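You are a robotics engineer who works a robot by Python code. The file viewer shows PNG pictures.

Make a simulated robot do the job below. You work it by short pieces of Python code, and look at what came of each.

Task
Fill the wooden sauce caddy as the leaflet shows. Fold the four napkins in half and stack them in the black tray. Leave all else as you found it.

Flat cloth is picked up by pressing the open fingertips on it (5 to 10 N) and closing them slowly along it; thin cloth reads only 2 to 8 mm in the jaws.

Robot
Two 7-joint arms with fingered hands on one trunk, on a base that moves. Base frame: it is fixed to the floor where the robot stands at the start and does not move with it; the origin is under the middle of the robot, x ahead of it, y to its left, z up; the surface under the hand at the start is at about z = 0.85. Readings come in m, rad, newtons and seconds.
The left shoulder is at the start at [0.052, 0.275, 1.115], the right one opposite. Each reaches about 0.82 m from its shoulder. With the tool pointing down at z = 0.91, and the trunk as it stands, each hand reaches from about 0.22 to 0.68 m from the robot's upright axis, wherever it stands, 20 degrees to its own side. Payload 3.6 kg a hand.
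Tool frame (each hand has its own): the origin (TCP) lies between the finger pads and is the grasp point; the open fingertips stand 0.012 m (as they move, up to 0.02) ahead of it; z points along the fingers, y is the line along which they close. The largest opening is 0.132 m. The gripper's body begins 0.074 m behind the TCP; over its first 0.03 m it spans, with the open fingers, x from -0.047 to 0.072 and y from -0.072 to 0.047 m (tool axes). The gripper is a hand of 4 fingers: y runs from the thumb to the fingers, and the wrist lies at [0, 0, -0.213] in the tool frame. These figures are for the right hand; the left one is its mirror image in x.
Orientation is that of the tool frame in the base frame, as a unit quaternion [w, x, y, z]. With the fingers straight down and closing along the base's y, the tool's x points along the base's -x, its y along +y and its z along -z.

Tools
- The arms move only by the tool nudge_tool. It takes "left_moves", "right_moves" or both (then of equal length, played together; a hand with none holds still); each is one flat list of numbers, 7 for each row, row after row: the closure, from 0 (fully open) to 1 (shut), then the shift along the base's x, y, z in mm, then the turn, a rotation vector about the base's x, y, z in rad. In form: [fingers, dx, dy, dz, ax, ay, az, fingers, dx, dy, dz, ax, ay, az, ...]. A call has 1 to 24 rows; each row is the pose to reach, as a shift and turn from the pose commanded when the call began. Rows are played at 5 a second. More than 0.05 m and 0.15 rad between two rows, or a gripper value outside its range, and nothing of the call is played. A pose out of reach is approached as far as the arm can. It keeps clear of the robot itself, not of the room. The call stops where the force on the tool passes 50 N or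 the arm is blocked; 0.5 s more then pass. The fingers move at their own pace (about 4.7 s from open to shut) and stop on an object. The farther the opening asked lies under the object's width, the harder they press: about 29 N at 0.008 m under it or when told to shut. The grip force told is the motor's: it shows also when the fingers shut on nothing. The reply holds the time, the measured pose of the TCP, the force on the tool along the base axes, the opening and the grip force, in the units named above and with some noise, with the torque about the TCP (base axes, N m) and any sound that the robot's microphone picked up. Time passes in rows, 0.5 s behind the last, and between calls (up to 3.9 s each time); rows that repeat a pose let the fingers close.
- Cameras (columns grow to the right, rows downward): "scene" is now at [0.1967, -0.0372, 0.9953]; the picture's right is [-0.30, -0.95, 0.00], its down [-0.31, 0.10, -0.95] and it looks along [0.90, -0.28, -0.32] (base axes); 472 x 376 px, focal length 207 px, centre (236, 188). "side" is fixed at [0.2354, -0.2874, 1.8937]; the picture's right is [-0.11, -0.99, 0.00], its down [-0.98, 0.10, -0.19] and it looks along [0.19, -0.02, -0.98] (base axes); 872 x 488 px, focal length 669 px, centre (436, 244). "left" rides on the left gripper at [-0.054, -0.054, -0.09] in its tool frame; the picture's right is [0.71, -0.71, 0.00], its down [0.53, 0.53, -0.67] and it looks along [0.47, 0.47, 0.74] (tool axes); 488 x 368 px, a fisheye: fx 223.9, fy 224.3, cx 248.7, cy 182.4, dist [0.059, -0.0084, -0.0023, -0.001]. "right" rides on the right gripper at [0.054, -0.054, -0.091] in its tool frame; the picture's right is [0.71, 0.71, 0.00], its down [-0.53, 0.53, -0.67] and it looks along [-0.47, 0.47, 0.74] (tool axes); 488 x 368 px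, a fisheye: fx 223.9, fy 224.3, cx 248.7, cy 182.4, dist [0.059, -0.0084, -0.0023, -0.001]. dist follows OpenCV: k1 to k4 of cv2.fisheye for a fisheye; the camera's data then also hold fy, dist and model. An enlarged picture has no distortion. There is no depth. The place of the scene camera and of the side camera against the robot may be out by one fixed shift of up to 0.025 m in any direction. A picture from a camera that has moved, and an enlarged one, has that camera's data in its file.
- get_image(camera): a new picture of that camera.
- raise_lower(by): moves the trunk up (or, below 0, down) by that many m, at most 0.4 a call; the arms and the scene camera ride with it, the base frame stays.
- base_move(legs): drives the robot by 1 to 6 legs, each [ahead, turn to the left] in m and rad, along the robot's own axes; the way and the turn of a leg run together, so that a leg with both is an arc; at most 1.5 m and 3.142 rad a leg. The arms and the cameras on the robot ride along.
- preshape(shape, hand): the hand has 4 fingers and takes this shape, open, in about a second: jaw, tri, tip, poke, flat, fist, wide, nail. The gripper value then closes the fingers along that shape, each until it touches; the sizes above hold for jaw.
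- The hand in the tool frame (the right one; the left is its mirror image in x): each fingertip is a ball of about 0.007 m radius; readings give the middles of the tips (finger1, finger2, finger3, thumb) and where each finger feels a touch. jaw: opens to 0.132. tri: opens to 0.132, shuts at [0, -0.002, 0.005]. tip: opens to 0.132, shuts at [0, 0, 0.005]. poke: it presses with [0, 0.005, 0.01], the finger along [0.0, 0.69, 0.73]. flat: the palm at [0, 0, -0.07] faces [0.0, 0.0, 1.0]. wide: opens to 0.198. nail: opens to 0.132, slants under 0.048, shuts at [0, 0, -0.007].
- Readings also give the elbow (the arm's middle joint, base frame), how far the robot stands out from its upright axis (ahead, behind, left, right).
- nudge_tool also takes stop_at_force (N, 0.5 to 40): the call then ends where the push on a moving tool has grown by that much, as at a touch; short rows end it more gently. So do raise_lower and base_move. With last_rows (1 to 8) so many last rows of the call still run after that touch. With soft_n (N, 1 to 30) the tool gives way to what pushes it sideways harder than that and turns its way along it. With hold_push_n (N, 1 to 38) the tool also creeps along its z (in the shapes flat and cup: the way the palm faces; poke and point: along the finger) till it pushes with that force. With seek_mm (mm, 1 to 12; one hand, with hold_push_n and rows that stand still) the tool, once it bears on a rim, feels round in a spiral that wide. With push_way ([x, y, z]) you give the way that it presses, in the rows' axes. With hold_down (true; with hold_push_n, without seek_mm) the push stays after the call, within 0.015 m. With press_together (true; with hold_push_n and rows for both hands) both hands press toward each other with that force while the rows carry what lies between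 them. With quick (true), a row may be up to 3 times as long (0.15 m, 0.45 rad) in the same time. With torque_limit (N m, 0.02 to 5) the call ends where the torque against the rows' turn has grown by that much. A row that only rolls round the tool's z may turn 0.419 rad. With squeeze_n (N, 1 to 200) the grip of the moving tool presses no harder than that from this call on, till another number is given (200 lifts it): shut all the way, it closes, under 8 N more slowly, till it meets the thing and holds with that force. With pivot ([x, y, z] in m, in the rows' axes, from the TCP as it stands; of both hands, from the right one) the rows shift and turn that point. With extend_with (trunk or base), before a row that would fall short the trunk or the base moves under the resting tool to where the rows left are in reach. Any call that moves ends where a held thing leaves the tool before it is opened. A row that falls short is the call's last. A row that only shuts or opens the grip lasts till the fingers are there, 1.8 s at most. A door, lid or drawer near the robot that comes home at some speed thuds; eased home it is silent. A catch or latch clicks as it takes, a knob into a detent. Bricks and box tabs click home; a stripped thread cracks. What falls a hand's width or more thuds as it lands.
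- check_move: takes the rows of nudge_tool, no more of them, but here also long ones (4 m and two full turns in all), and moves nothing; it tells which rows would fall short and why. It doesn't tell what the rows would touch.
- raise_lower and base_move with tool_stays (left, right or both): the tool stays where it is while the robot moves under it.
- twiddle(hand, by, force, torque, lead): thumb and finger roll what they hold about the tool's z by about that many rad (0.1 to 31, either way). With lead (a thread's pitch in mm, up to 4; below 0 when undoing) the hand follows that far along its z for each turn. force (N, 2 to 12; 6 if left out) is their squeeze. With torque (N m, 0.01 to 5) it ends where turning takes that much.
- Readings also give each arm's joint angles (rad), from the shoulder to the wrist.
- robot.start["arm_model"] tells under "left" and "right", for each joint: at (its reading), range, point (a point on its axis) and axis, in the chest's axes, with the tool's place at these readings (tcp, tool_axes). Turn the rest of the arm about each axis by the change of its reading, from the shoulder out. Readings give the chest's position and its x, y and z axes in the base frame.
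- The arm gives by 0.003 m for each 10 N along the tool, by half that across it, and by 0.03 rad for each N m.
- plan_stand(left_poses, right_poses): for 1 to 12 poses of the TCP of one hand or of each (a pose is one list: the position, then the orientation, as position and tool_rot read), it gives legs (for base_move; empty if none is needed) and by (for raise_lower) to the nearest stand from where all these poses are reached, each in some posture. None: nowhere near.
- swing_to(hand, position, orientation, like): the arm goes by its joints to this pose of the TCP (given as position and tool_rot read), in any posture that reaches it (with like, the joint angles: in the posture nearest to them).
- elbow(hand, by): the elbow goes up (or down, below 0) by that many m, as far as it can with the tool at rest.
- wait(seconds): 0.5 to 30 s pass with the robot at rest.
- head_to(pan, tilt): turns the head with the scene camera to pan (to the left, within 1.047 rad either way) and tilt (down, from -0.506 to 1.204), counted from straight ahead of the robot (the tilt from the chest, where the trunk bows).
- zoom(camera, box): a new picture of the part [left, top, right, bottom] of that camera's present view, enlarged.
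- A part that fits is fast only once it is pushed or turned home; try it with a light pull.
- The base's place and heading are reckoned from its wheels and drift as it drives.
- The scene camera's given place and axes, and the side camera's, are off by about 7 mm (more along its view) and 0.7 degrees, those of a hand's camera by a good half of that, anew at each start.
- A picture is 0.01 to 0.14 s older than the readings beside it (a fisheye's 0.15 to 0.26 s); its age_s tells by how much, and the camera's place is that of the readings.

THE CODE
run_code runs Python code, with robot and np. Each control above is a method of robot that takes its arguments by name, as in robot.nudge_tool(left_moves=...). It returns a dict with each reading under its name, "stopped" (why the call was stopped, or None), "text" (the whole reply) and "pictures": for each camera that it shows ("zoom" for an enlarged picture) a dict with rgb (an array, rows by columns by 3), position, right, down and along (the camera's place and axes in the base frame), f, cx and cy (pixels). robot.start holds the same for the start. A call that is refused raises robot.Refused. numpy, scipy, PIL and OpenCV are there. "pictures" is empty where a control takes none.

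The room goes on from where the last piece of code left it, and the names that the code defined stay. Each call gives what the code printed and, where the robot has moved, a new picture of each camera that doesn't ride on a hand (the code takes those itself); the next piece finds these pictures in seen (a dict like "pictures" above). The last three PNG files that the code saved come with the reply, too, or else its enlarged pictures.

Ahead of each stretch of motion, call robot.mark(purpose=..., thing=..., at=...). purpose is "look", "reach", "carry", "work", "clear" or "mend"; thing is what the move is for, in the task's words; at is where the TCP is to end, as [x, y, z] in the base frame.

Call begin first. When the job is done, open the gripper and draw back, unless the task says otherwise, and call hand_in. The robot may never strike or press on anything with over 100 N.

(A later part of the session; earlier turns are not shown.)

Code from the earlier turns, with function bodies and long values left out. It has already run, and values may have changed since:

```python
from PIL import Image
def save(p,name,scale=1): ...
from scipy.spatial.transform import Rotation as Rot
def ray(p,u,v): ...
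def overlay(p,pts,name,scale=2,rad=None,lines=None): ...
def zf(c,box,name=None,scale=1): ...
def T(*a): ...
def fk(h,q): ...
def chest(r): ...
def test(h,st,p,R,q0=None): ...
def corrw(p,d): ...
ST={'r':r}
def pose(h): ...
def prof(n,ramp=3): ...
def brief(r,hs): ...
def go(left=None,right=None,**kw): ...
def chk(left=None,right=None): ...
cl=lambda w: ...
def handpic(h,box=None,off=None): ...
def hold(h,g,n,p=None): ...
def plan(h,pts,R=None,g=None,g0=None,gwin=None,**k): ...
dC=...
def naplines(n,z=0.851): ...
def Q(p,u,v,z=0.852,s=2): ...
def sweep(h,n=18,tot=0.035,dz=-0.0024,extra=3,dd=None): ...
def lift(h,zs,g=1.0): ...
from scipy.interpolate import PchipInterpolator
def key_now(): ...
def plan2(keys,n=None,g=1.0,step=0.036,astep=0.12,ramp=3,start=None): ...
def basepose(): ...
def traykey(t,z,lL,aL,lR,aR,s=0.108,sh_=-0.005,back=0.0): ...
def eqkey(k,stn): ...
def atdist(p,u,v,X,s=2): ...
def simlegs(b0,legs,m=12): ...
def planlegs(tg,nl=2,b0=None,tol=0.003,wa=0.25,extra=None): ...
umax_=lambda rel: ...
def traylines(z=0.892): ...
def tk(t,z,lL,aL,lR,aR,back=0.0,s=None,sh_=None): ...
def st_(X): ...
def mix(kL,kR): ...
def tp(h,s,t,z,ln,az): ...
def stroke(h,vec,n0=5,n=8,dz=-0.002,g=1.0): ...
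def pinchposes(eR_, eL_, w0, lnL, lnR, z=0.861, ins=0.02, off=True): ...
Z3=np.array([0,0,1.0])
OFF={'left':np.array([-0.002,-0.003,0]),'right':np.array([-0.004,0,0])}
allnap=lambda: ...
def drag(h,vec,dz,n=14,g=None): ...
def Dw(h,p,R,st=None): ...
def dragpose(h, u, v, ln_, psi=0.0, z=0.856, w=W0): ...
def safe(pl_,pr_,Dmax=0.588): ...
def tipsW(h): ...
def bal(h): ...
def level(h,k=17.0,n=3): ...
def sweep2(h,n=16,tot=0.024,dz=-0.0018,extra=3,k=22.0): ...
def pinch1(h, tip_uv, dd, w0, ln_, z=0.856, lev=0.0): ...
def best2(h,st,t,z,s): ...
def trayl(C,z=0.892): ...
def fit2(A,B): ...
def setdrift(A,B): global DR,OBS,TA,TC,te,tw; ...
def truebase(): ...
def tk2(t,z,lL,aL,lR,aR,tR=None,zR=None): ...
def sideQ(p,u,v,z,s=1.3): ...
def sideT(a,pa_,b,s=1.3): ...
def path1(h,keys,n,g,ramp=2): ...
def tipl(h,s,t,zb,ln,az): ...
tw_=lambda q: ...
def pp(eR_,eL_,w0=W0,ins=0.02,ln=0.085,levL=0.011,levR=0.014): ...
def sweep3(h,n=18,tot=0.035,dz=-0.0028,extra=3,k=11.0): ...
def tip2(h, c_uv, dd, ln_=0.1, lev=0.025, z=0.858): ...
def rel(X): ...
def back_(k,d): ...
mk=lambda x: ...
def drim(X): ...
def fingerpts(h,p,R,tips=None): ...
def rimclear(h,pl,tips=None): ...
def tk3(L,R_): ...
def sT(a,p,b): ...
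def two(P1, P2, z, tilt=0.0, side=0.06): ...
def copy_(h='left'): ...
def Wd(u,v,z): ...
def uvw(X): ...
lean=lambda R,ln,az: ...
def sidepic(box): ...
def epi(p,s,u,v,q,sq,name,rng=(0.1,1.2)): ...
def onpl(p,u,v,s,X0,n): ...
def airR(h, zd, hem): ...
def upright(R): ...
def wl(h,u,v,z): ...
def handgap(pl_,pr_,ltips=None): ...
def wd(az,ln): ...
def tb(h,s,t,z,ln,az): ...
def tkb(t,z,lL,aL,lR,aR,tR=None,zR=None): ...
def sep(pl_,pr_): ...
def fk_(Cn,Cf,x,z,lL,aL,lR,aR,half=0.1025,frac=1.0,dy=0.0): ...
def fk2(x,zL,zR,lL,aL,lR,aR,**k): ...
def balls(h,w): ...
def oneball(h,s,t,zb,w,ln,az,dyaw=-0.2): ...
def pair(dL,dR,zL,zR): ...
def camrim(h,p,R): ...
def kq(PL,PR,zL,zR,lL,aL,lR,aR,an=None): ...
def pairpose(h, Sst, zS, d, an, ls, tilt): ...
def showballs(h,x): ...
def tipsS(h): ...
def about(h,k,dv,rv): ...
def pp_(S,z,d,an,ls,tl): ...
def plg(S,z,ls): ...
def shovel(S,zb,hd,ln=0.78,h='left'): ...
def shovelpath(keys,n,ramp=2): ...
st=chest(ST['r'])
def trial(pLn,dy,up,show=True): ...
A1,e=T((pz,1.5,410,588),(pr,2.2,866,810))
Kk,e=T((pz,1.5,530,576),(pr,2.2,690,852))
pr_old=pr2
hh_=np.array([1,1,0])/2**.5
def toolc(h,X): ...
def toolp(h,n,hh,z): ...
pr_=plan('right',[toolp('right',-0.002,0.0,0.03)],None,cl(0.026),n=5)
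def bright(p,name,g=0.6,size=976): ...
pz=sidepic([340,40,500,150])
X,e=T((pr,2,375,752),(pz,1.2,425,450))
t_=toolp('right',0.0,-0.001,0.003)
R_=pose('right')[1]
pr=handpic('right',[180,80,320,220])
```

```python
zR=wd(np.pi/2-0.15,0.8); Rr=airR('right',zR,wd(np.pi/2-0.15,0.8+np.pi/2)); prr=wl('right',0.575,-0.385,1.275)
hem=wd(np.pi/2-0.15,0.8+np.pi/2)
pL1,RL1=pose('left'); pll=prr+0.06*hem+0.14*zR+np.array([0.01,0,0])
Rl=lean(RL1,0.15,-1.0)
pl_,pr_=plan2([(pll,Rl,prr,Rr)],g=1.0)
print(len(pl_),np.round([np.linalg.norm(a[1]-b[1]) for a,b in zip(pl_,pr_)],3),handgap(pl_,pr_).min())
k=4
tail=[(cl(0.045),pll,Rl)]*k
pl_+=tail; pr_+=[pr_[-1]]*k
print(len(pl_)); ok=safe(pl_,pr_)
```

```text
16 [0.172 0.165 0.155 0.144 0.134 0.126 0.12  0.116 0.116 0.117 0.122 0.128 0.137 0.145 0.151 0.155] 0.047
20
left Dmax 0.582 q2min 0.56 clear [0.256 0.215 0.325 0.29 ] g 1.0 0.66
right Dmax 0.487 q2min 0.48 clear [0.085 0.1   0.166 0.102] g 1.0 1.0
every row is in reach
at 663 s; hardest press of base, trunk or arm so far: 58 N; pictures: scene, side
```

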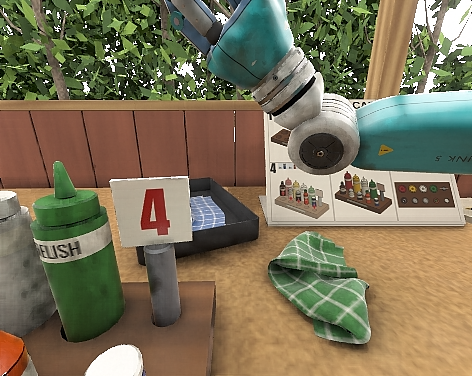

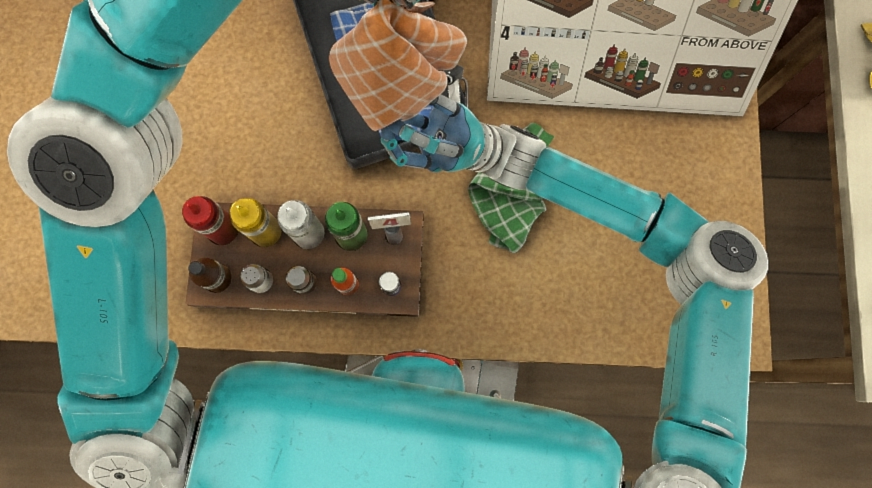

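```python
robot.mark(purpose='carry',thing='orange napkin',at=list(prr))
r=go(pl_[:-k],pr_[:-k]); print(r['right_fingertips'])
pr=handpic('right'); save(pr,'a.png',2)
pz=sidepic([360,0,700,260]); save(pz,'b.png',1.2)
```

```text
left t 666.6 pos [0.5945, -0.3023, 1.2215] zdir [ 0.106 -0.226 -0.968] yaw -0.889 F [-0.6, 0.5, 0.7] w 0.0 grip 25.0 q [2.112, 0.719, -1.454, 1.339, -1.047, 1.47, -1.147]
right t 666.6 pos [0.5515, -0.4411, 1.2759] zdir [ 0.166  0.695 -0.699] yaw 1.944 F [-0.4, 0.2, -0.9] w 0.0163 grip 24.7 q [2.58, 0.895, -2.47, 1.445, -2.862, -1.126, 2.543]
left joints allow a turn about the tool's z of: [1.92, -4.712]
right joints allow a turn about the tool's z of: [0.524, -5.411]
hardest press of base, trunk or arm so far: 58 N
stops so far: 2
[[0.0069, -0.0002, 0.0016], [0.0003, 0.0056, 0.0011], [-0.0051, 0.0008, 0.0004], [0.0002, -0.0067, 0.0009]]
at 667 s; hardest press of base, trunk or arm so far: 58 N; pictures: scene, side, a.png, b.png
```

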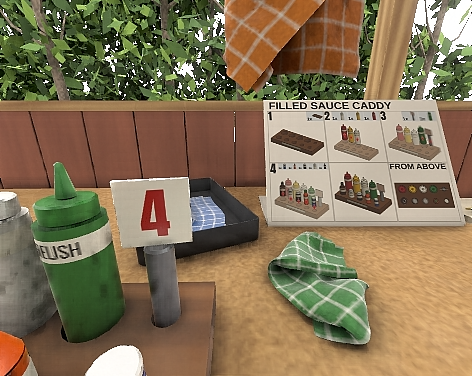

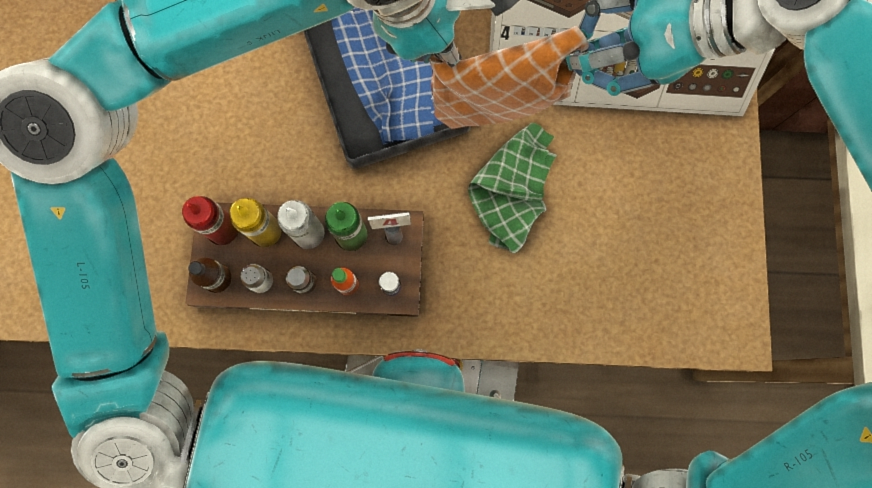

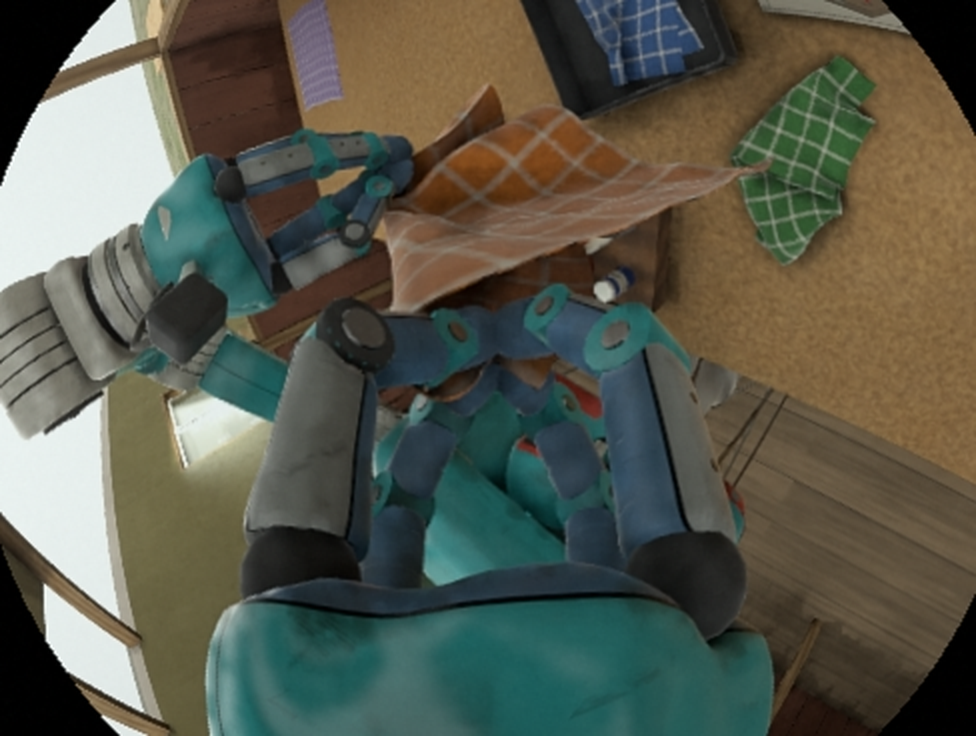

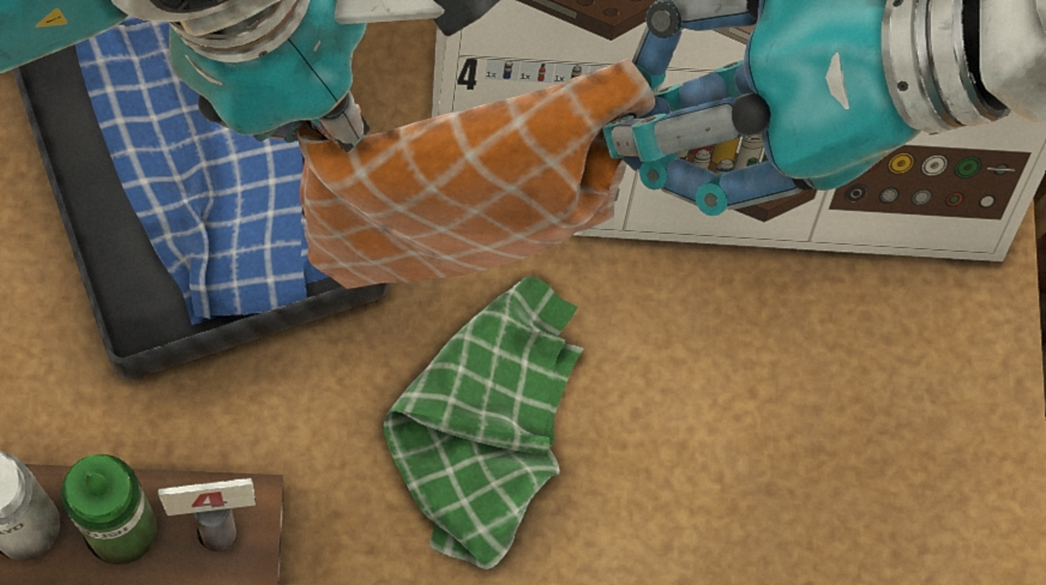

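```python
pL1,RL1=pose('left')
Rl=airR('left',wd(-0.6,0.7),wd(-np.pi/2,np.pi/2+0.3))
print((Rl*RL1.inv()).as_rotvec())
tl=wl('left',0.54,-0.2,1.24)
pl_=hold('left',cl(0.05),5)+plan('left',[pL1+[-0.01,0.015,0.035],tl],Rl,cl(0.055),rwin=(0.2,1))
print(len(pl_))
if safe(pl_,None):
    robot.mark(purpose='clear',thing='orange napkin',at=list(tl))
    go(pl_,None)
    pl=handpic('left'); save(pl,'a.png',2)
    pr=handpic('right'); save(pr,'b.png',2)
    ps=corrw(zf('scene',[180,0,472,260]),dC); save(ps,'c.png',2)
```

```text
[-0.681   0.2     1.4926]
23
left Dmax 0.508 q2min 0.72 clear [0.224 0.194 0.314 0.284] g 0.62 0.58
every row is in reach
left t 673.3 pos [0.5307, -0.2507, 1.2393] zdir [ 0.495 -0.409 -0.767] yaw 0.714 F [-0.5, 0.4, 0.2] w 0.0552 grip 0.1 q [2.429, 1.107, -1.682, 2.11, -1.363, 1.002, 0.958]
left joints allow a turn about the tool's z of: [4.014, -2.094]
hardest press of base, trunk or arm so far: 58 N
stops so far: 2
at 675 s; hardest press of base, trunk or arm so far: 58 N; pictures: scene, side, a.png, b.png, c.png
```

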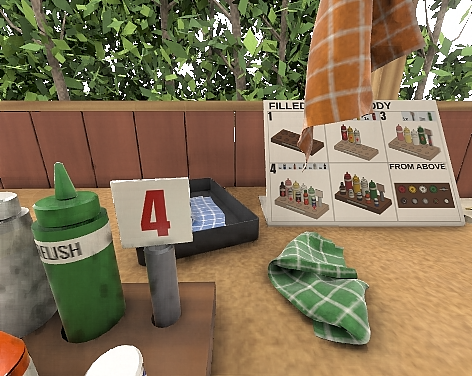

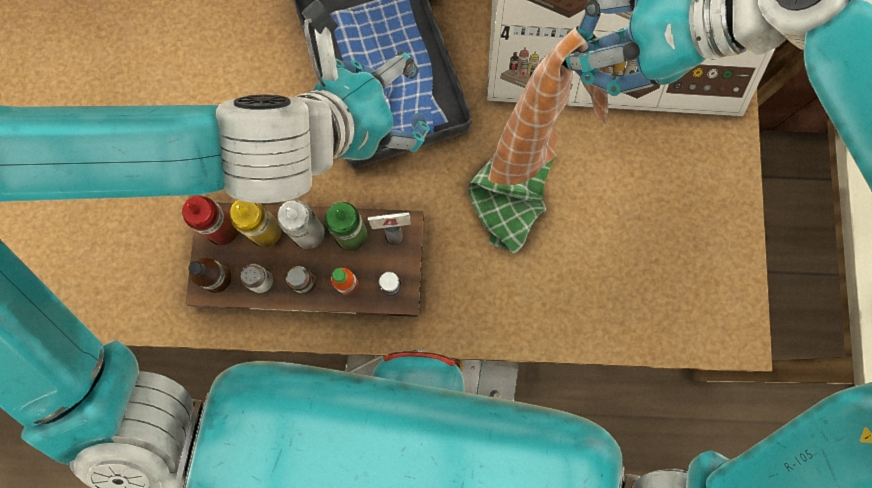

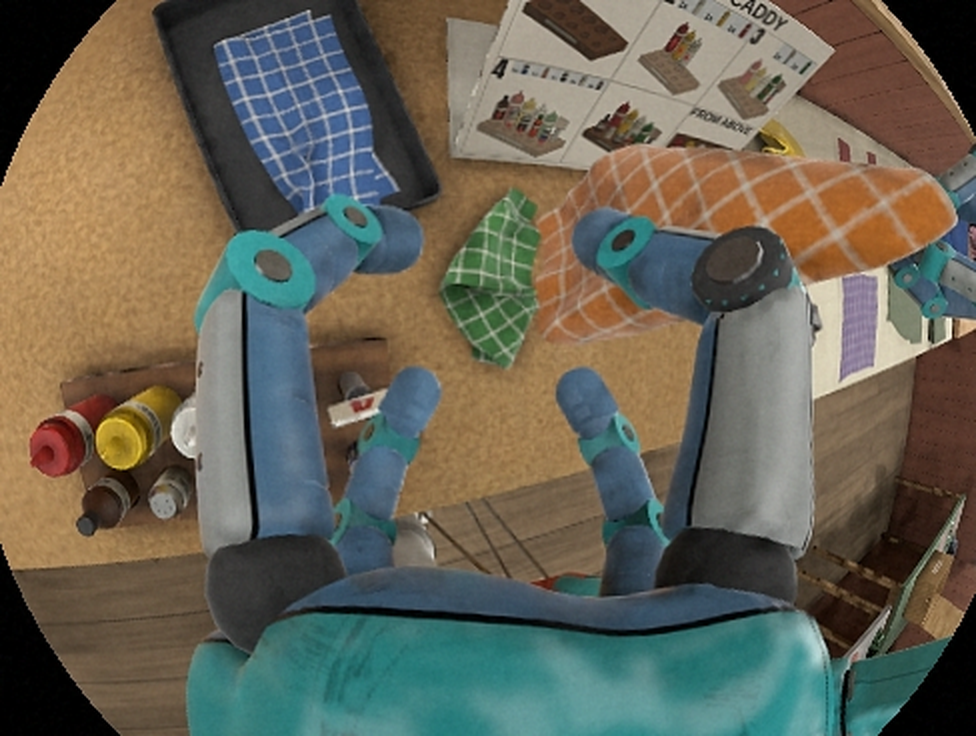

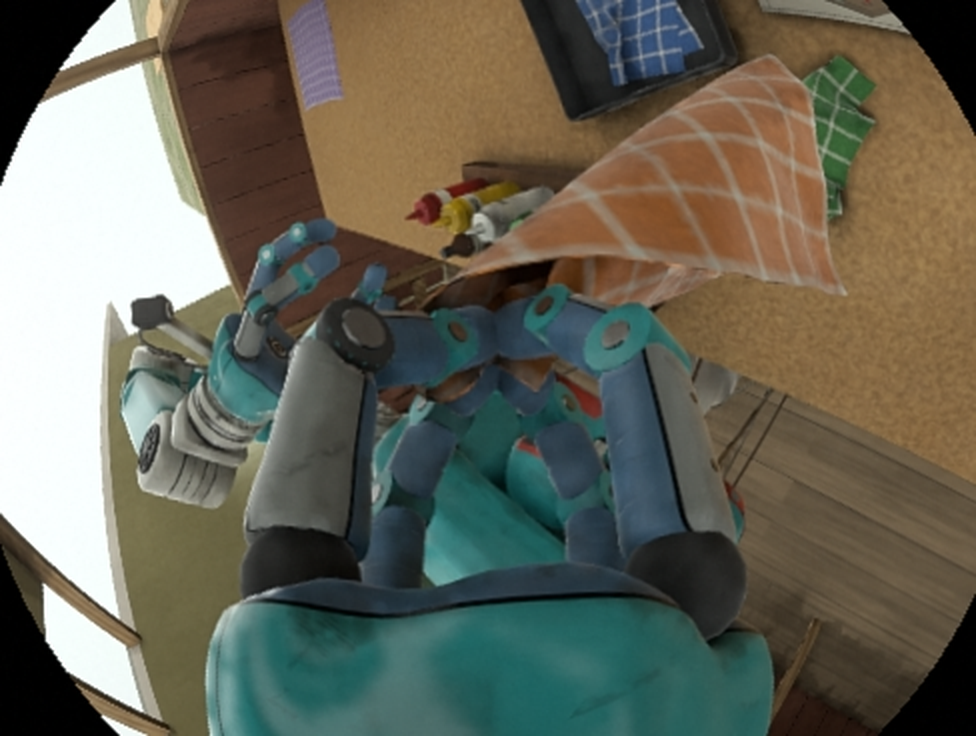

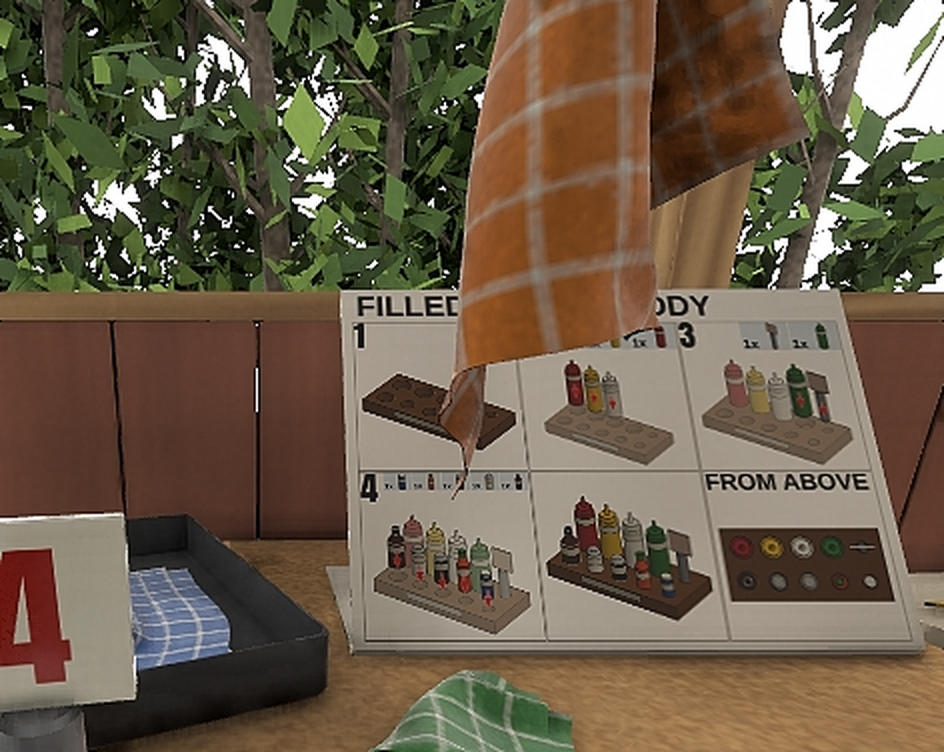

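```python
B1,e=T((pr,2,845,293),(ps,2,808,133)); print(B1.round(3),e,uvw(B1))
D1=None
pR,RR=pose('right'); print(pR+OFF['right'],np.linalg.norm(B1-pR))
epi(ps,2,655,208,pr,2,'a.png')
pz=sidepic([470,10,650,200]); overlay(pz,[B1],'b.png',1.5)
ps2=corrw(zf('scene',[330,0,450,130]),dC); bright(ps2,'c.png',0.7)
```

```text
[ 0.527 -0.507  1.136] [0.6 0.6] [ 0.56  -0.453]
[ 0.5474 -0.4408  1.2759] 0.1568160996805608
at 675 s; hardest press of base, trunk or arm so far: 58 N; pictures: a.png, b.png, c.png
```

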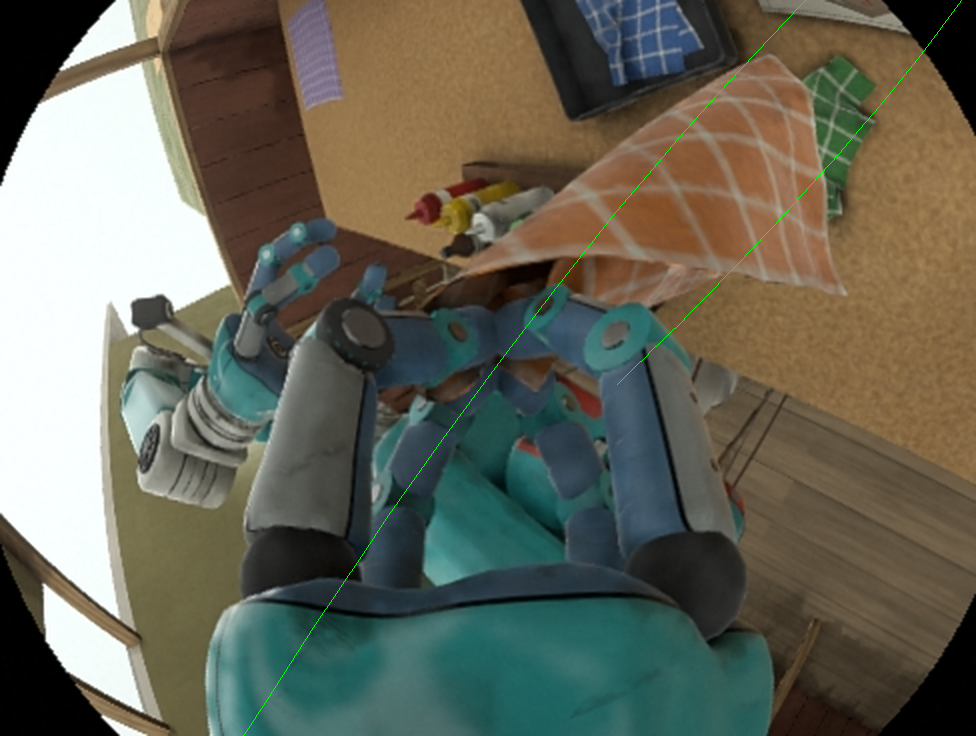

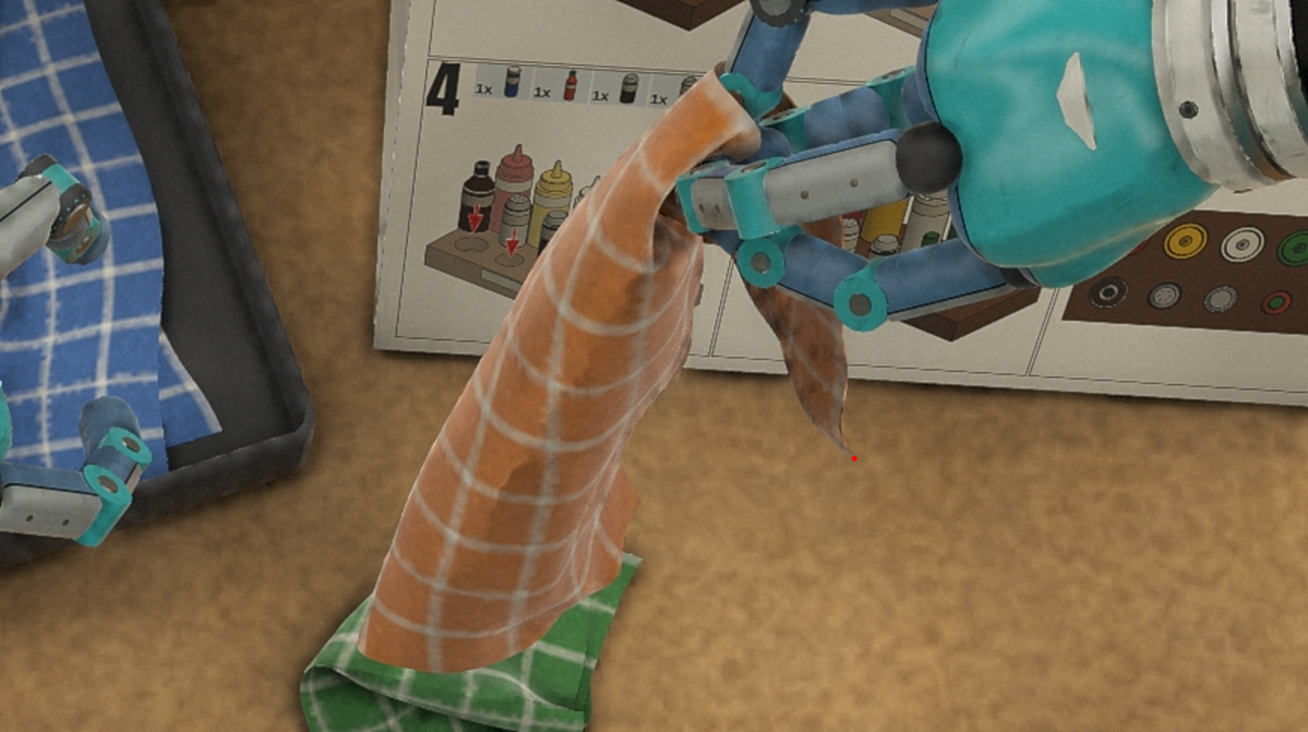

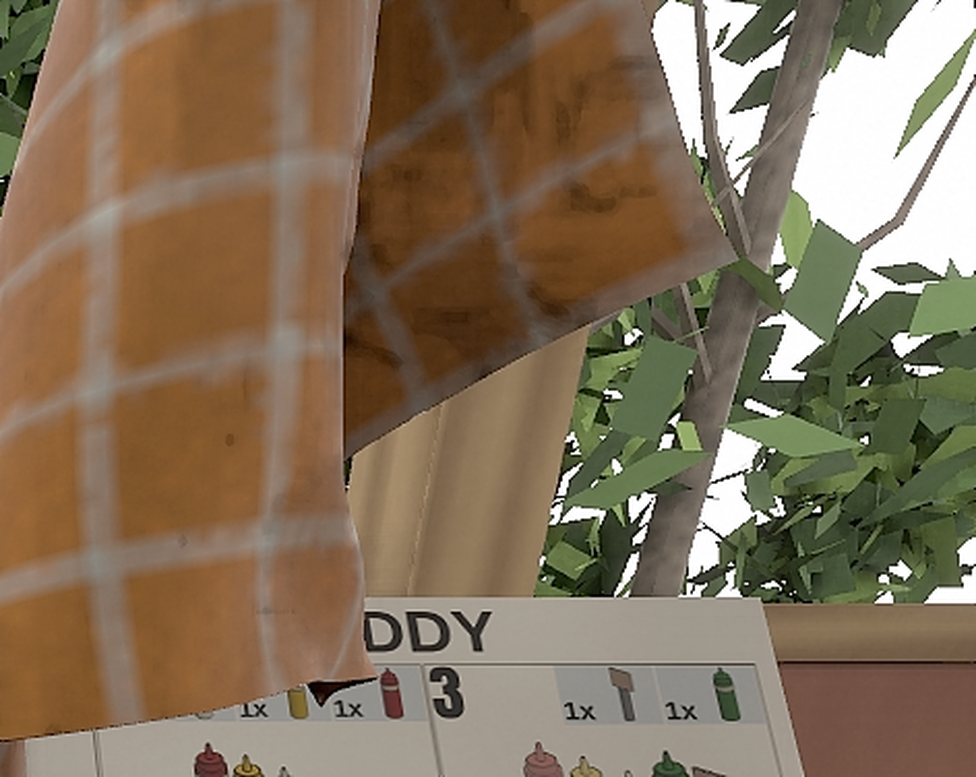

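```python
prz=handpic('right',[300,10,450,170]); save(prz,'a.png',2)
Ls=[]
for u,v in((540,345),(425,405),(495,215),(375,295),(465,95)):
    o,d=ray(ps2,u/976*472,v/976*472); Ls.append(o+d*np.linspace(.25,.5,30)[:,None])
overlay(prz,[B1],'a.png',2,lines=Ls)
```

```text
at 675 s; hardest press of base, trunk or arm so far: 58 N; pictures: a.png
```

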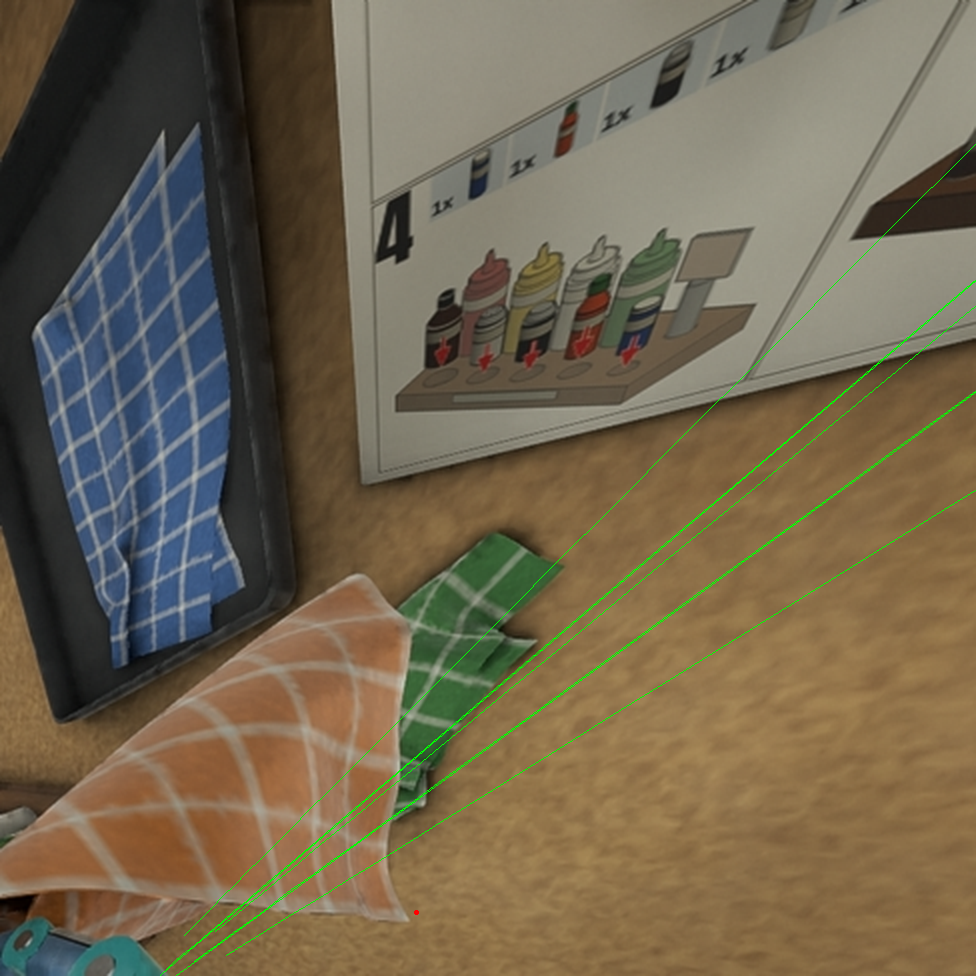

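```python
s2=976/472
B1,e=T((prz,2,408,921),(ps2,s2,737,260)); print(B1.round(3),e)
S1,e=T((prz,2,383,858),(ps2,s2,545,350)); print(S1.round(3),e)
S2,e=T((prz,2,393,812),(ps2,s2,428,408)); print(S2.round(3),e)
H1,e=T((prz,2,333,912),(ps2,s2,672,118)); print(H1.round(3),e)
H2,e=T((prz,2,283,905),(ps2,s2,640,0)); print(H2.round(3),e)
un=lambda v: np.array(v)/np.linalg.norm(v)
print(un(S2-B1),un(H2-B1),un(S2-B1)@un(H2-B1))
```

```text
[ 0.522 -0.507  1.136] [2. 2.]
[ 0.541 -0.493  1.128] [0.4 0.4]
[ 0.557 -0.489  1.122] [3.1 3.1]
[ 0.528 -0.491  1.157] [4.8 4.8]
[ 0.535 -0.483  1.176] [7.3 7.3]
[ 0.8452  0.4273 -0.3209] [0.2726 0.4951 0.825 ] 0.17725028222276507
at 675 s; hardest press of base, trunk or arm so far: 58 N; pictures: none, as the robot has not moved
```

```python
pR,RR=pose('right'); Rz=Rot.from_rotvec([0,0,-0.9]); pRn=np.array([0.645,-0.335,1.30])
sd=Rz.apply(un([.84,.42,-.33])); hd=Rz.apply(un([.2,.45,.87])); hd=un(hd-sd*(hd@sd))
Bn=pRn+OFF['right']+Rz.apply(B1-pR-OFF['right'])
ow=0.3; zd=sd*np.cos(ow)-hd*np.sin(ow); Rl=airR('left',zd,hd)
pg=Bn+0.019*(sd+hd)-OFF['left']-Rl.apply([0,0,.005]); pre=pg-zd*0.105
print(Bn.round(3),zd.round(2),pre.round(3),(pre-zd*.213).round(3),(Rl*pose('left')[1].inv()).as_rotvec().round(2))
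pr_=plan('right',[pRn],Rz*RR,1.0,n=13); pr_+=[pr_[-1]]*3
pl_=plan('left',[pre+[-0.012,0.04,0.01],pre],Rl,cl(0.05),n=16)
print(handgap(pl_,pr_).min()); ok=safe(pl_,pr_)
q=np.array(ST['r']['left_joint angles'])
for _,p,R in pl_: q,e,er=test('left',st,p,R,q)
print(q.round(2),(st[1].apply(fk('left',q)[2])+st[0]).round(2))
```

```text
[ 0.573 -0.356  1.16 ] [ 0.69 -0.43 -0.58] [ 0.523 -0.311  1.235] [ 0.375 -0.22   1.359] [-0.91  0.38  1.  ]
0.051
left Dmax 0.348 q2min 0.88 clear [0.213 0.19  0.212 0.287] g 0.62 0.62
right Dmax 0.5 q2min 0.3 clear [0.323 0.292 0.397 0.359] g 1.0 1.0
right hand would fall short: row 8, 9, 10, 11, 12, 13, 14, 15, 16 (row 8: joint 3, 7 at its end (1 is at the shoulder); short by 0.006 m and 0.052 rad; another posture of the arm reaches the last pose; with extend_with the robot looks for a place from which the rows are in reach)
[ 2.49  0.88 -1.73  2.18 -1.8   1.02  2.85] [[ 0.18 -0.03  1.17]
 [ 0.21  0.02  1.2 ]
 [ 0.26  0.04  1.28]
 [ 0.39  0.05  1.45]
 [ 0.4  -0.04  1.44]
 [ 0.38 -0.22  1.36]
 [ 0.41 -0.24  1.33]]
at 675 s; hardest press of base, trunk or arm so far: 58 N; pictures: scene, side
```

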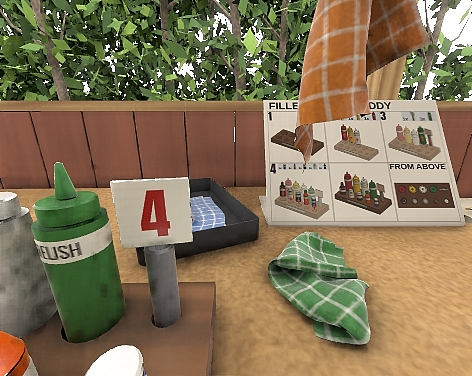

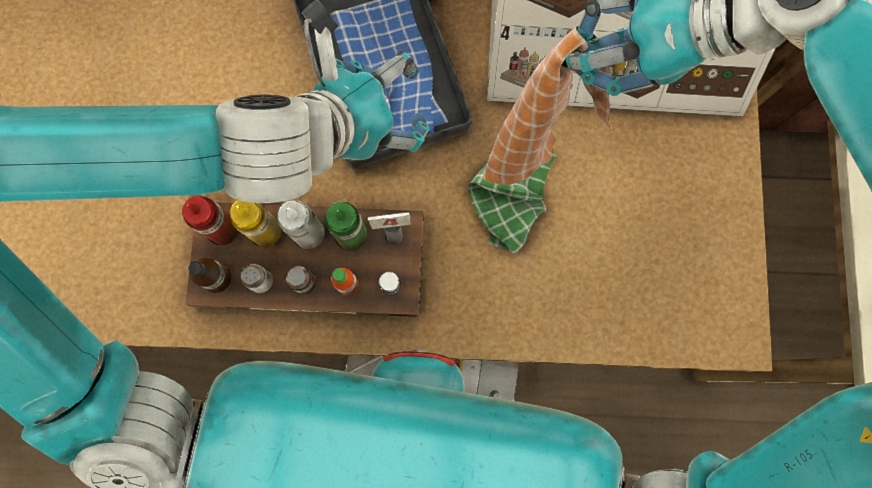

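```python
q0=np.array(ST['r']['right_joint angles']); print((st[1].apply(fk('right',q0)[2])+st[0]).round(2))
def toolq(h,q):
    o=fk(h,q); return st[1].apply(o[0])+st[0],st[1]*o[1]
print(toolq('right',q0)[0],pose('right')[0])
for seed in([2.0,1.0,-1.8,1.5,-1.65,0.8,1.3],[2.4,0.9,-2.1,1.4,-1.65,0.8,1.3],[2.5,1.2,-2.2,1.4,-1.5,0.8,1.3]):
    q1,e,er=test('right',st,pRn,Rz*RR,np.array(seed)); print(q1.round(2),round(e,4),(st[1].apply(fk('right',q1)[2])+st[0])[3].round(2))
q1,e,er=test('right',st,pRn,Rz*RR,np.array([2.4,0.9,-2.1,1.4,-1.65,0.8,1.3]))
for f in np.linspace(0,1,7):
    p,R=toolq('right',q0+(q1-q0)*f); print(p.round(3),R.apply([0,0,1]).round(2),R.apply(-hh_).round(2),handgap([(0,*pose('left'))],[(0,p,R)]))
```

```text
[[ 0.09 -0.45  1.17]
 [ 0.09 -0.51  1.21]
 [ 0.12 -0.55  1.28]
 [ 0.23 -0.64  1.45]
 [ 0.33 -0.63  1.46]
 [ 0.51 -0.59  1.43]
 [ 0.52 -0.55  1.39]]
[ 0.5504 -0.4408  1.2785] [ 0.5514 -0.4408  1.2759]
[ 2.23  0.73 -1.54  1.39 -1.28  0.97  1.36] 0.0 [ 0.31 -0.61  1.4 ]
[ 2.37  0.72 -1.76  1.39 -1.09  0.84  1.29] 0.0 [ 0.29 -0.59  1.43]
[ 2.4   0.71 -1.82  1.39 -1.03  0.81  1.27] 0.0002 [ 0.29 -0.59  1.43]
[ 0.55  -0.441  1.279] [ 0.17  0.7  -0.7 ] [0.16 0.68 0.72] [0.145]
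[ 0.608 -0.38   1.34 ] [ 0.41  0.81 -0.42] [-0.02  0.47  0.88] [0.119]
[ 0.655 -0.355  1.394] [ 0.62  0.77 -0.18] [-0.11  0.31  0.95] [0.129]
[ 0.691 -0.355  1.418] [ 0.79  0.61 -0.08] [-0.07  0.22  0.97] [0.147]
[ 0.708 -0.362  1.402] [ 0.88  0.43 -0.17] [0.1  0.19 0.98] [0.143]
[ 0.696 -0.357  1.355] [ 0.85  0.32 -0.41] [0.36 0.2  0.91] [0.117]
[ 0.645 -0.335  1.3  ] [ 0.65  0.3  -0.7 ] [0.63 0.29 0.72] [0.059]
at 675 s; hardest press of base, trunk or arm so far: 58 N; pictures: none, as the robot has not moved
```

```python
q1,e,er=test('right',st,pRn,Rz*RR,np.array([2.0,1.0,-1.8,1.5,-1.65,0.8,1.3]))
qq=(Rz*RR).as_quat(); 
robot.mark(purpose='carry',thing='orange napkin',at=list(pRn))
r=robot.swing_to(hand='right',position=list(map(float,pRn)),orientation=[float(qq[3]),*map(float,qq[:3])],like=list(map(float,q1))); ST['r']=r; brief(r,['right'])
pl=handpic('left'); save(pl,'a.png',2)
pr=handpic('right'); save(pr,'b.png',2)
ps=corrw(zf('scene',[150,0,380,200]),dC); save(ps,'c.png',2)
```

```text
Traceback (most recent call last):
  File "code347", line 4, in <module>
    r=robot.swing_to(hand='right',position=list(map(float,pRn)),orientation=[float(qq[3]),*map(float,qq[:3])],like=list(map(float,q1))); ST['r']=r; brief(r,['right'])
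Refused: it found no way there; nothing moved
at 675 s; hardest press of base, trunk or arm so far: 58 N; pictures: scene, side
```

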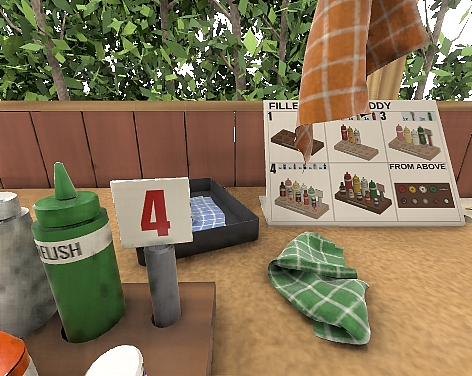

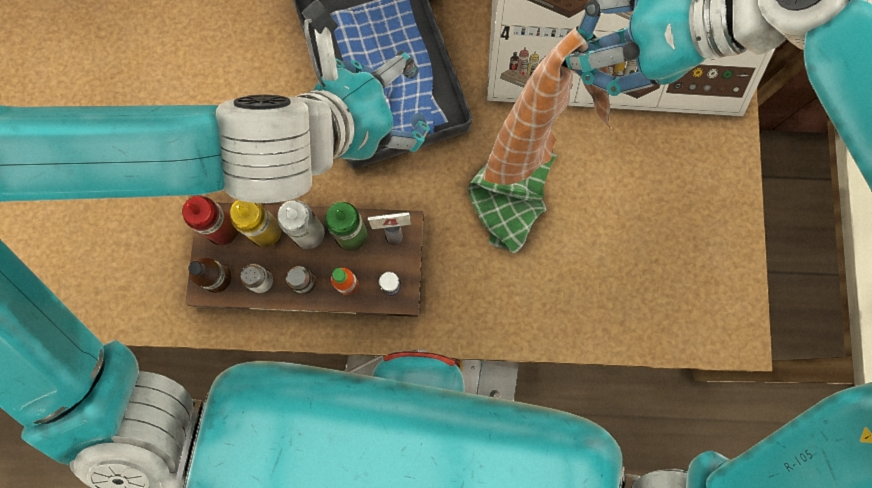

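```python
def keyplan(h,keys,g,step=0.036,astep=0.125,start=None,ramp=3):
    p0,R0=start or pose(h)
    P=np.array([p0]+[k[0] for k in keys]); RV=np.array([np.zeros(3)]+[(k[1]*R0.inv()).as_rotvec() for k in keys])
    s=np.r_[0,np.cumsum(np.maximum(np.linalg.norm(np.diff(P,axis=0),axis=1)/step,np.linalg.norm(np.diff(RV,axis=0),axis=1)/astep)+1e-6)]
    I=PchipInterpolator(s,np.c_[P,RV]); ss=np.linspace(0,s[-1],200); U=I(ss); Rs=Rot.from_rotvec(U[:,3:])
    c=np.r_[0,np.cumsum(np.maximum(np.linalg.norm(np.diff(U[:,:3],axis=0),axis=1)/step,(Rs[1:]*Rs[:-1].inv()).magnitude()/astep)+1e-9)]
    n=2
    while np.diff(np.r_[0,prof(n,ramp)]).max()*c[-1]>1: n+=1
    return [(g,x[:3],Rot.from_rotvec(x[3:])*R0) for x in I(np.interp(prof(n,ramp)*c[-1],c,ss))]
def qtrace(h,pl):
    q=np.array(ST['r'][h+'_joint angles']); out=[]
    for _,p,R in pl: q,e,er=test(h,chest(ST['r']),p,R,q); out.append(np.r_[q,e,er])
    return np.array(out)
for dz in(0,-0.06,-0.10):
    keys=[]
    for f in(0.25,0.5,0.75):
        p,R=toolq('right',q0+(q1-q0)*f); p=p+np.array([0,0,dz*np.sin(np.pi*f)])
        ax=un(np.cross(R.apply([0,0,1]),-Z3)); R=Rot.from_rotvec(ax*(-dz*2.0)*np.sin(np.pi*f))*R
        keys.append((p,R))
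    keys.append((pRn,Rz*RR)); pr_=keyplan('right',keys,1.0)
    print(dz,len(pr_),qtrace('right',pr_)[::3].round(2)); chk(None,pr_)
```

```text
0 18 [[ 2.58  0.88 -2.48  1.44 -2.81 -1.1   2.5   0.    0.  ]
 [ 2.53  0.88 -2.33  1.45 -2.66 -0.84  2.39  0.    0.  ]
 [ 2.44  0.86 -2.13  1.41 -2.47 -0.45  2.25  0.    0.  ]
 [ 2.4   0.81 -1.97  1.43 -2.33  0.02  2.23  0.    0.  ]
 [ 2.71  0.5  -2.52  1.38 -2.41 -0.14  2.95  0.01  0.02]
 [ 2.9   0.33 -2.52  1.47 -2.37 -0.51  2.95  0.14  0.39]]
right hand would fall short: row 14, 15, 16, 17, 18 (row 14: joint 3, 7 at its end (1 is at the shoulder); short by 0.009 m and 0.07 rad; another posture of the arm reaches the last pose; with extend_with the robot looks for a place from which the rows are in reach)
-0.06 17 [[ 2.58  0.88 -2.48  1.45 -2.81 -1.1   2.5   0.    0.  ]
 [ 2.52  0.87 -2.33  1.48 -2.67 -0.78  2.37  0.    0.  ]
 [ 2.41  0.83 -2.14  1.47 -2.49 -0.36  2.26  0.    0.  ]
 [ 2.43  0.76 -2.09  1.5  -2.34  0.05  2.32  0.    0.  ]
 [ 2.74  0.42 -2.52  1.41 -2.37 -0.24  2.95  0.06  0.12]
 [ 2.92  0.3  -2.52  1.49 -2.38 -0.57  2.95  0.15  0.44]]
right hand would fall short: row 14, 15, 16, 17 (row 14: joint 3, 7 at its end (1 is at the shoulder); short by 0.02 m and 0.157 rad; another posture of the arm reaches the last pose; with extend_with the robot looks for a place from which the rows are in reach)
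-0.1 16 [[ 2.58  0.88 -2.48  1.45 -2.81 -1.09  2.5   0.    0.  ]
 [ 2.5   0.85 -2.32  1.5  -2.67 -0.72  2.35  0.    0.  ]
 [ 2.39  0.8  -2.15  1.5  -2.49 -0.28  2.27  0.    0.  ]
 [ 2.47  0.7  -2.19  1.53 -2.31  0.05  2.4   0.    0.  ]
 [ 2.79  0.36 -2.52  1.44 -2.36 -0.35  2.95  0.1   0.23]
 [ 2.92  0.3  -2.52  1.5  -2.39 -0.6   2.95  0.15  0.47]]
right hand would fall short: row 13, 14, 15, 16 (row 13: joint 3, 7 at its end (1 is at the shoulder); short by 0.017 m and 0.122 rad; another posture of the arm reaches the last pose; with extend_with the robot looks for a place from which the rows are in reach)
at 675 s; hardest press of base, trunk or arm so far: 58 N; pictures: scene, side
```

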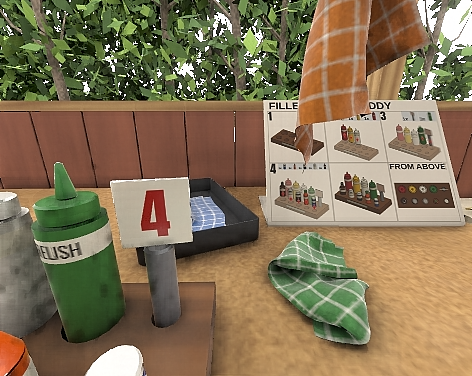

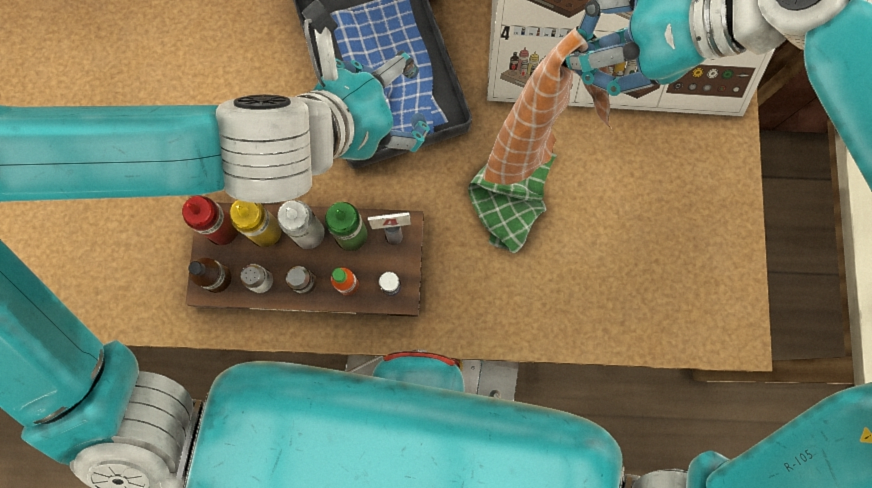

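```python
for q6m,q5m in((0.35,-2.4),(0.5,-2.3)):
    qm=q0+(q1-q0)*0.55; s57=qm[4]+qm[6]; qm[4]=q5m; qm[5]=q6m; qm[6]=s57-q5m
    keys=[]
    for q in(q0+(qm-q0)*0.5,qm,qm+(q1-qm)*0.5):
        p,R=toolq('right',q); keys.append((p+[-0.01,0,-0.04],R)); print(p.round(3),R.apply([0,0,1]).round(2),R.apply(-hh_).round(2))
    keys.append((pRn,Rz*RR)); pr_=keyplan('right',keys,1.0)
    print(len(pr_),qtrace('right',pr_)[::3].round(2)); chk(None,pr_)
```

```text
[ 0.669 -0.379  1.363] [ 0.68  0.68 -0.29] [-0.02  0.42  0.91]
[ 0.73  -0.408  1.424] [ 0.96  0.27 -0.03] [-0.03  0.2   0.98]
[ 0.717 -0.391  1.373] [ 0.94  0.17 -0.3 ] [0.28 0.15 0.95]
20 [[ 2.58  0.88 -2.49  1.45 -2.81 -1.09  2.5   0.    0.  ]
 [ 2.54  0.88 -2.38  1.51 -2.68 -0.72  2.4   0.    0.  ]
 [ 2.42  0.91 -2.15  1.58 -2.52 -0.24  2.23  0.    0.  ]
 [ 2.25  0.92 -1.84  1.58 -2.52  0.24  2.2   0.    0.  ]
 [ 2.3   0.83 -1.83  1.58 -2.34  0.59  2.26  0.    0.  ]
 [ 2.4   0.75 -1.9   1.5  -1.58  0.62  1.77  0.    0.  ]
 [ 2.34  0.73 -1.73  1.41 -1.17  0.84  1.35  0.    0.  ]]
every row is in reach
[ 0.681 -0.387  1.372] [ 0.73  0.64 -0.25] [-0.04  0.4   0.91]
[ 0.736 -0.44   1.418] [ 0.99  0.12 -0.05] [0.02 0.22 0.98]
[ 0.715 -0.403  1.36 ] [ 0.93  0.11 -0.36] [0.34 0.17 0.93]
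21 [[ 2.58  0.88 -2.49  1.45 -2.81 -1.09  2.5   0.    0.  ]
 [ 2.54  0.89 -2.38  1.5  -2.69 -0.75  2.39  0.    0.  ]
 [ 2.43  0.92 -2.17  1.57 -2.53 -0.27  2.23  0.    0.  ]
 [ 2.33  0.92 -1.96  1.6  -2.49  0.21  2.21  0.    0.  ]
 [ 2.32  0.85 -1.9   1.56 -2.48  0.61  2.33  0.    0.  ]
 [ 2.44  0.74 -2.    1.54 -1.78  0.59  1.98  0.    0.  ]
 [ 2.38  0.73 -1.81  1.43 -1.22  0.78  1.42  0.    0.  ]]
every row is in reach
at 675 s; hardest press of base, trunk or arm so far: 58 N; pictures: scene, side
```

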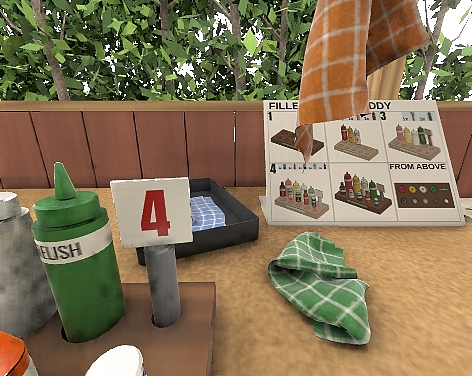

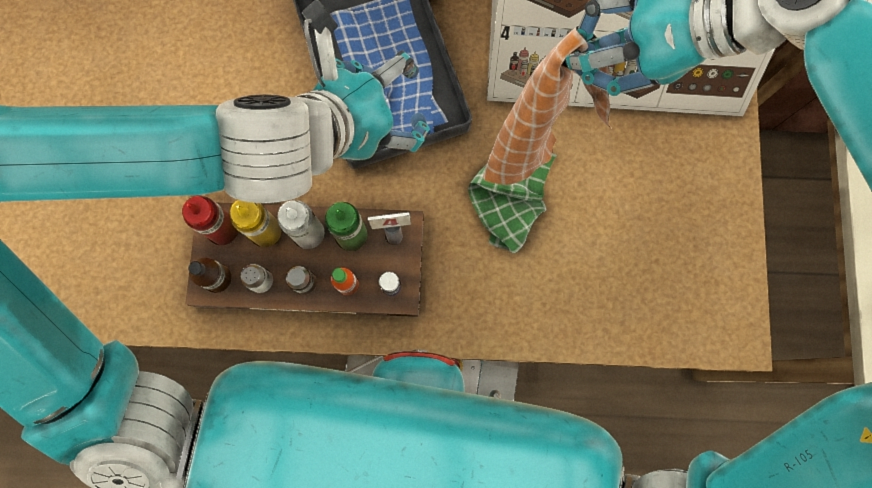

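```python
qm=q0+(q1-q0)*0.55; s57=qm[4]+qm[6]; qm[4]=-2.35; qm[5]=0.42; qm[6]=s57+2.35
keys=[(toolq('right',q)[0]+[-0.015,0,-0.045],toolq('right',q)[1]) for q in(q0+(qm-q0)*0.5,qm,qm+(q1-qm)*0.5)]+[(pRn,Rz*RR)]
pr_=keyplan('right',keys,1.0); print(len(pr_),handgap([(0,*pose('left'))]*len(pr_),pr_).min())
if safe(None,pr_):
    go(None,pr_)
    pl=handpic('left'); save(pl,'a.png',2)
    pr=handpic('right'); save(pr,'b.png',2)
    ps=corrw(zf('scene',[150,0,380,200]),dC); save(ps,'c.png',2)
```

```text
21 0.059
right Dmax 0.5 q2min 0.72 clear [0.324 0.297 0.397 0.352] g 1.0 1.0
every row is in reach
right t 679.9 pos [0.6452, -0.3345, 1.2996] zdir [ 0.646  0.309 -0.698] yaw 1.053 F [-0.1, 0.5, -1.0] w 0.0146 grip 25.0 q [2.267, 0.728, -1.59, 1.391, -1.232, 0.941, 1.337]
right joints allow a turn about the tool's z of: [2.443, -4.363]
hardest press of base, trunk or arm so far: 58 N
stops so far: 2
at 681 s; hardest press of base, trunk or arm so far: 58 N; pictures: scene, side, a.png, b.png, c.png
```

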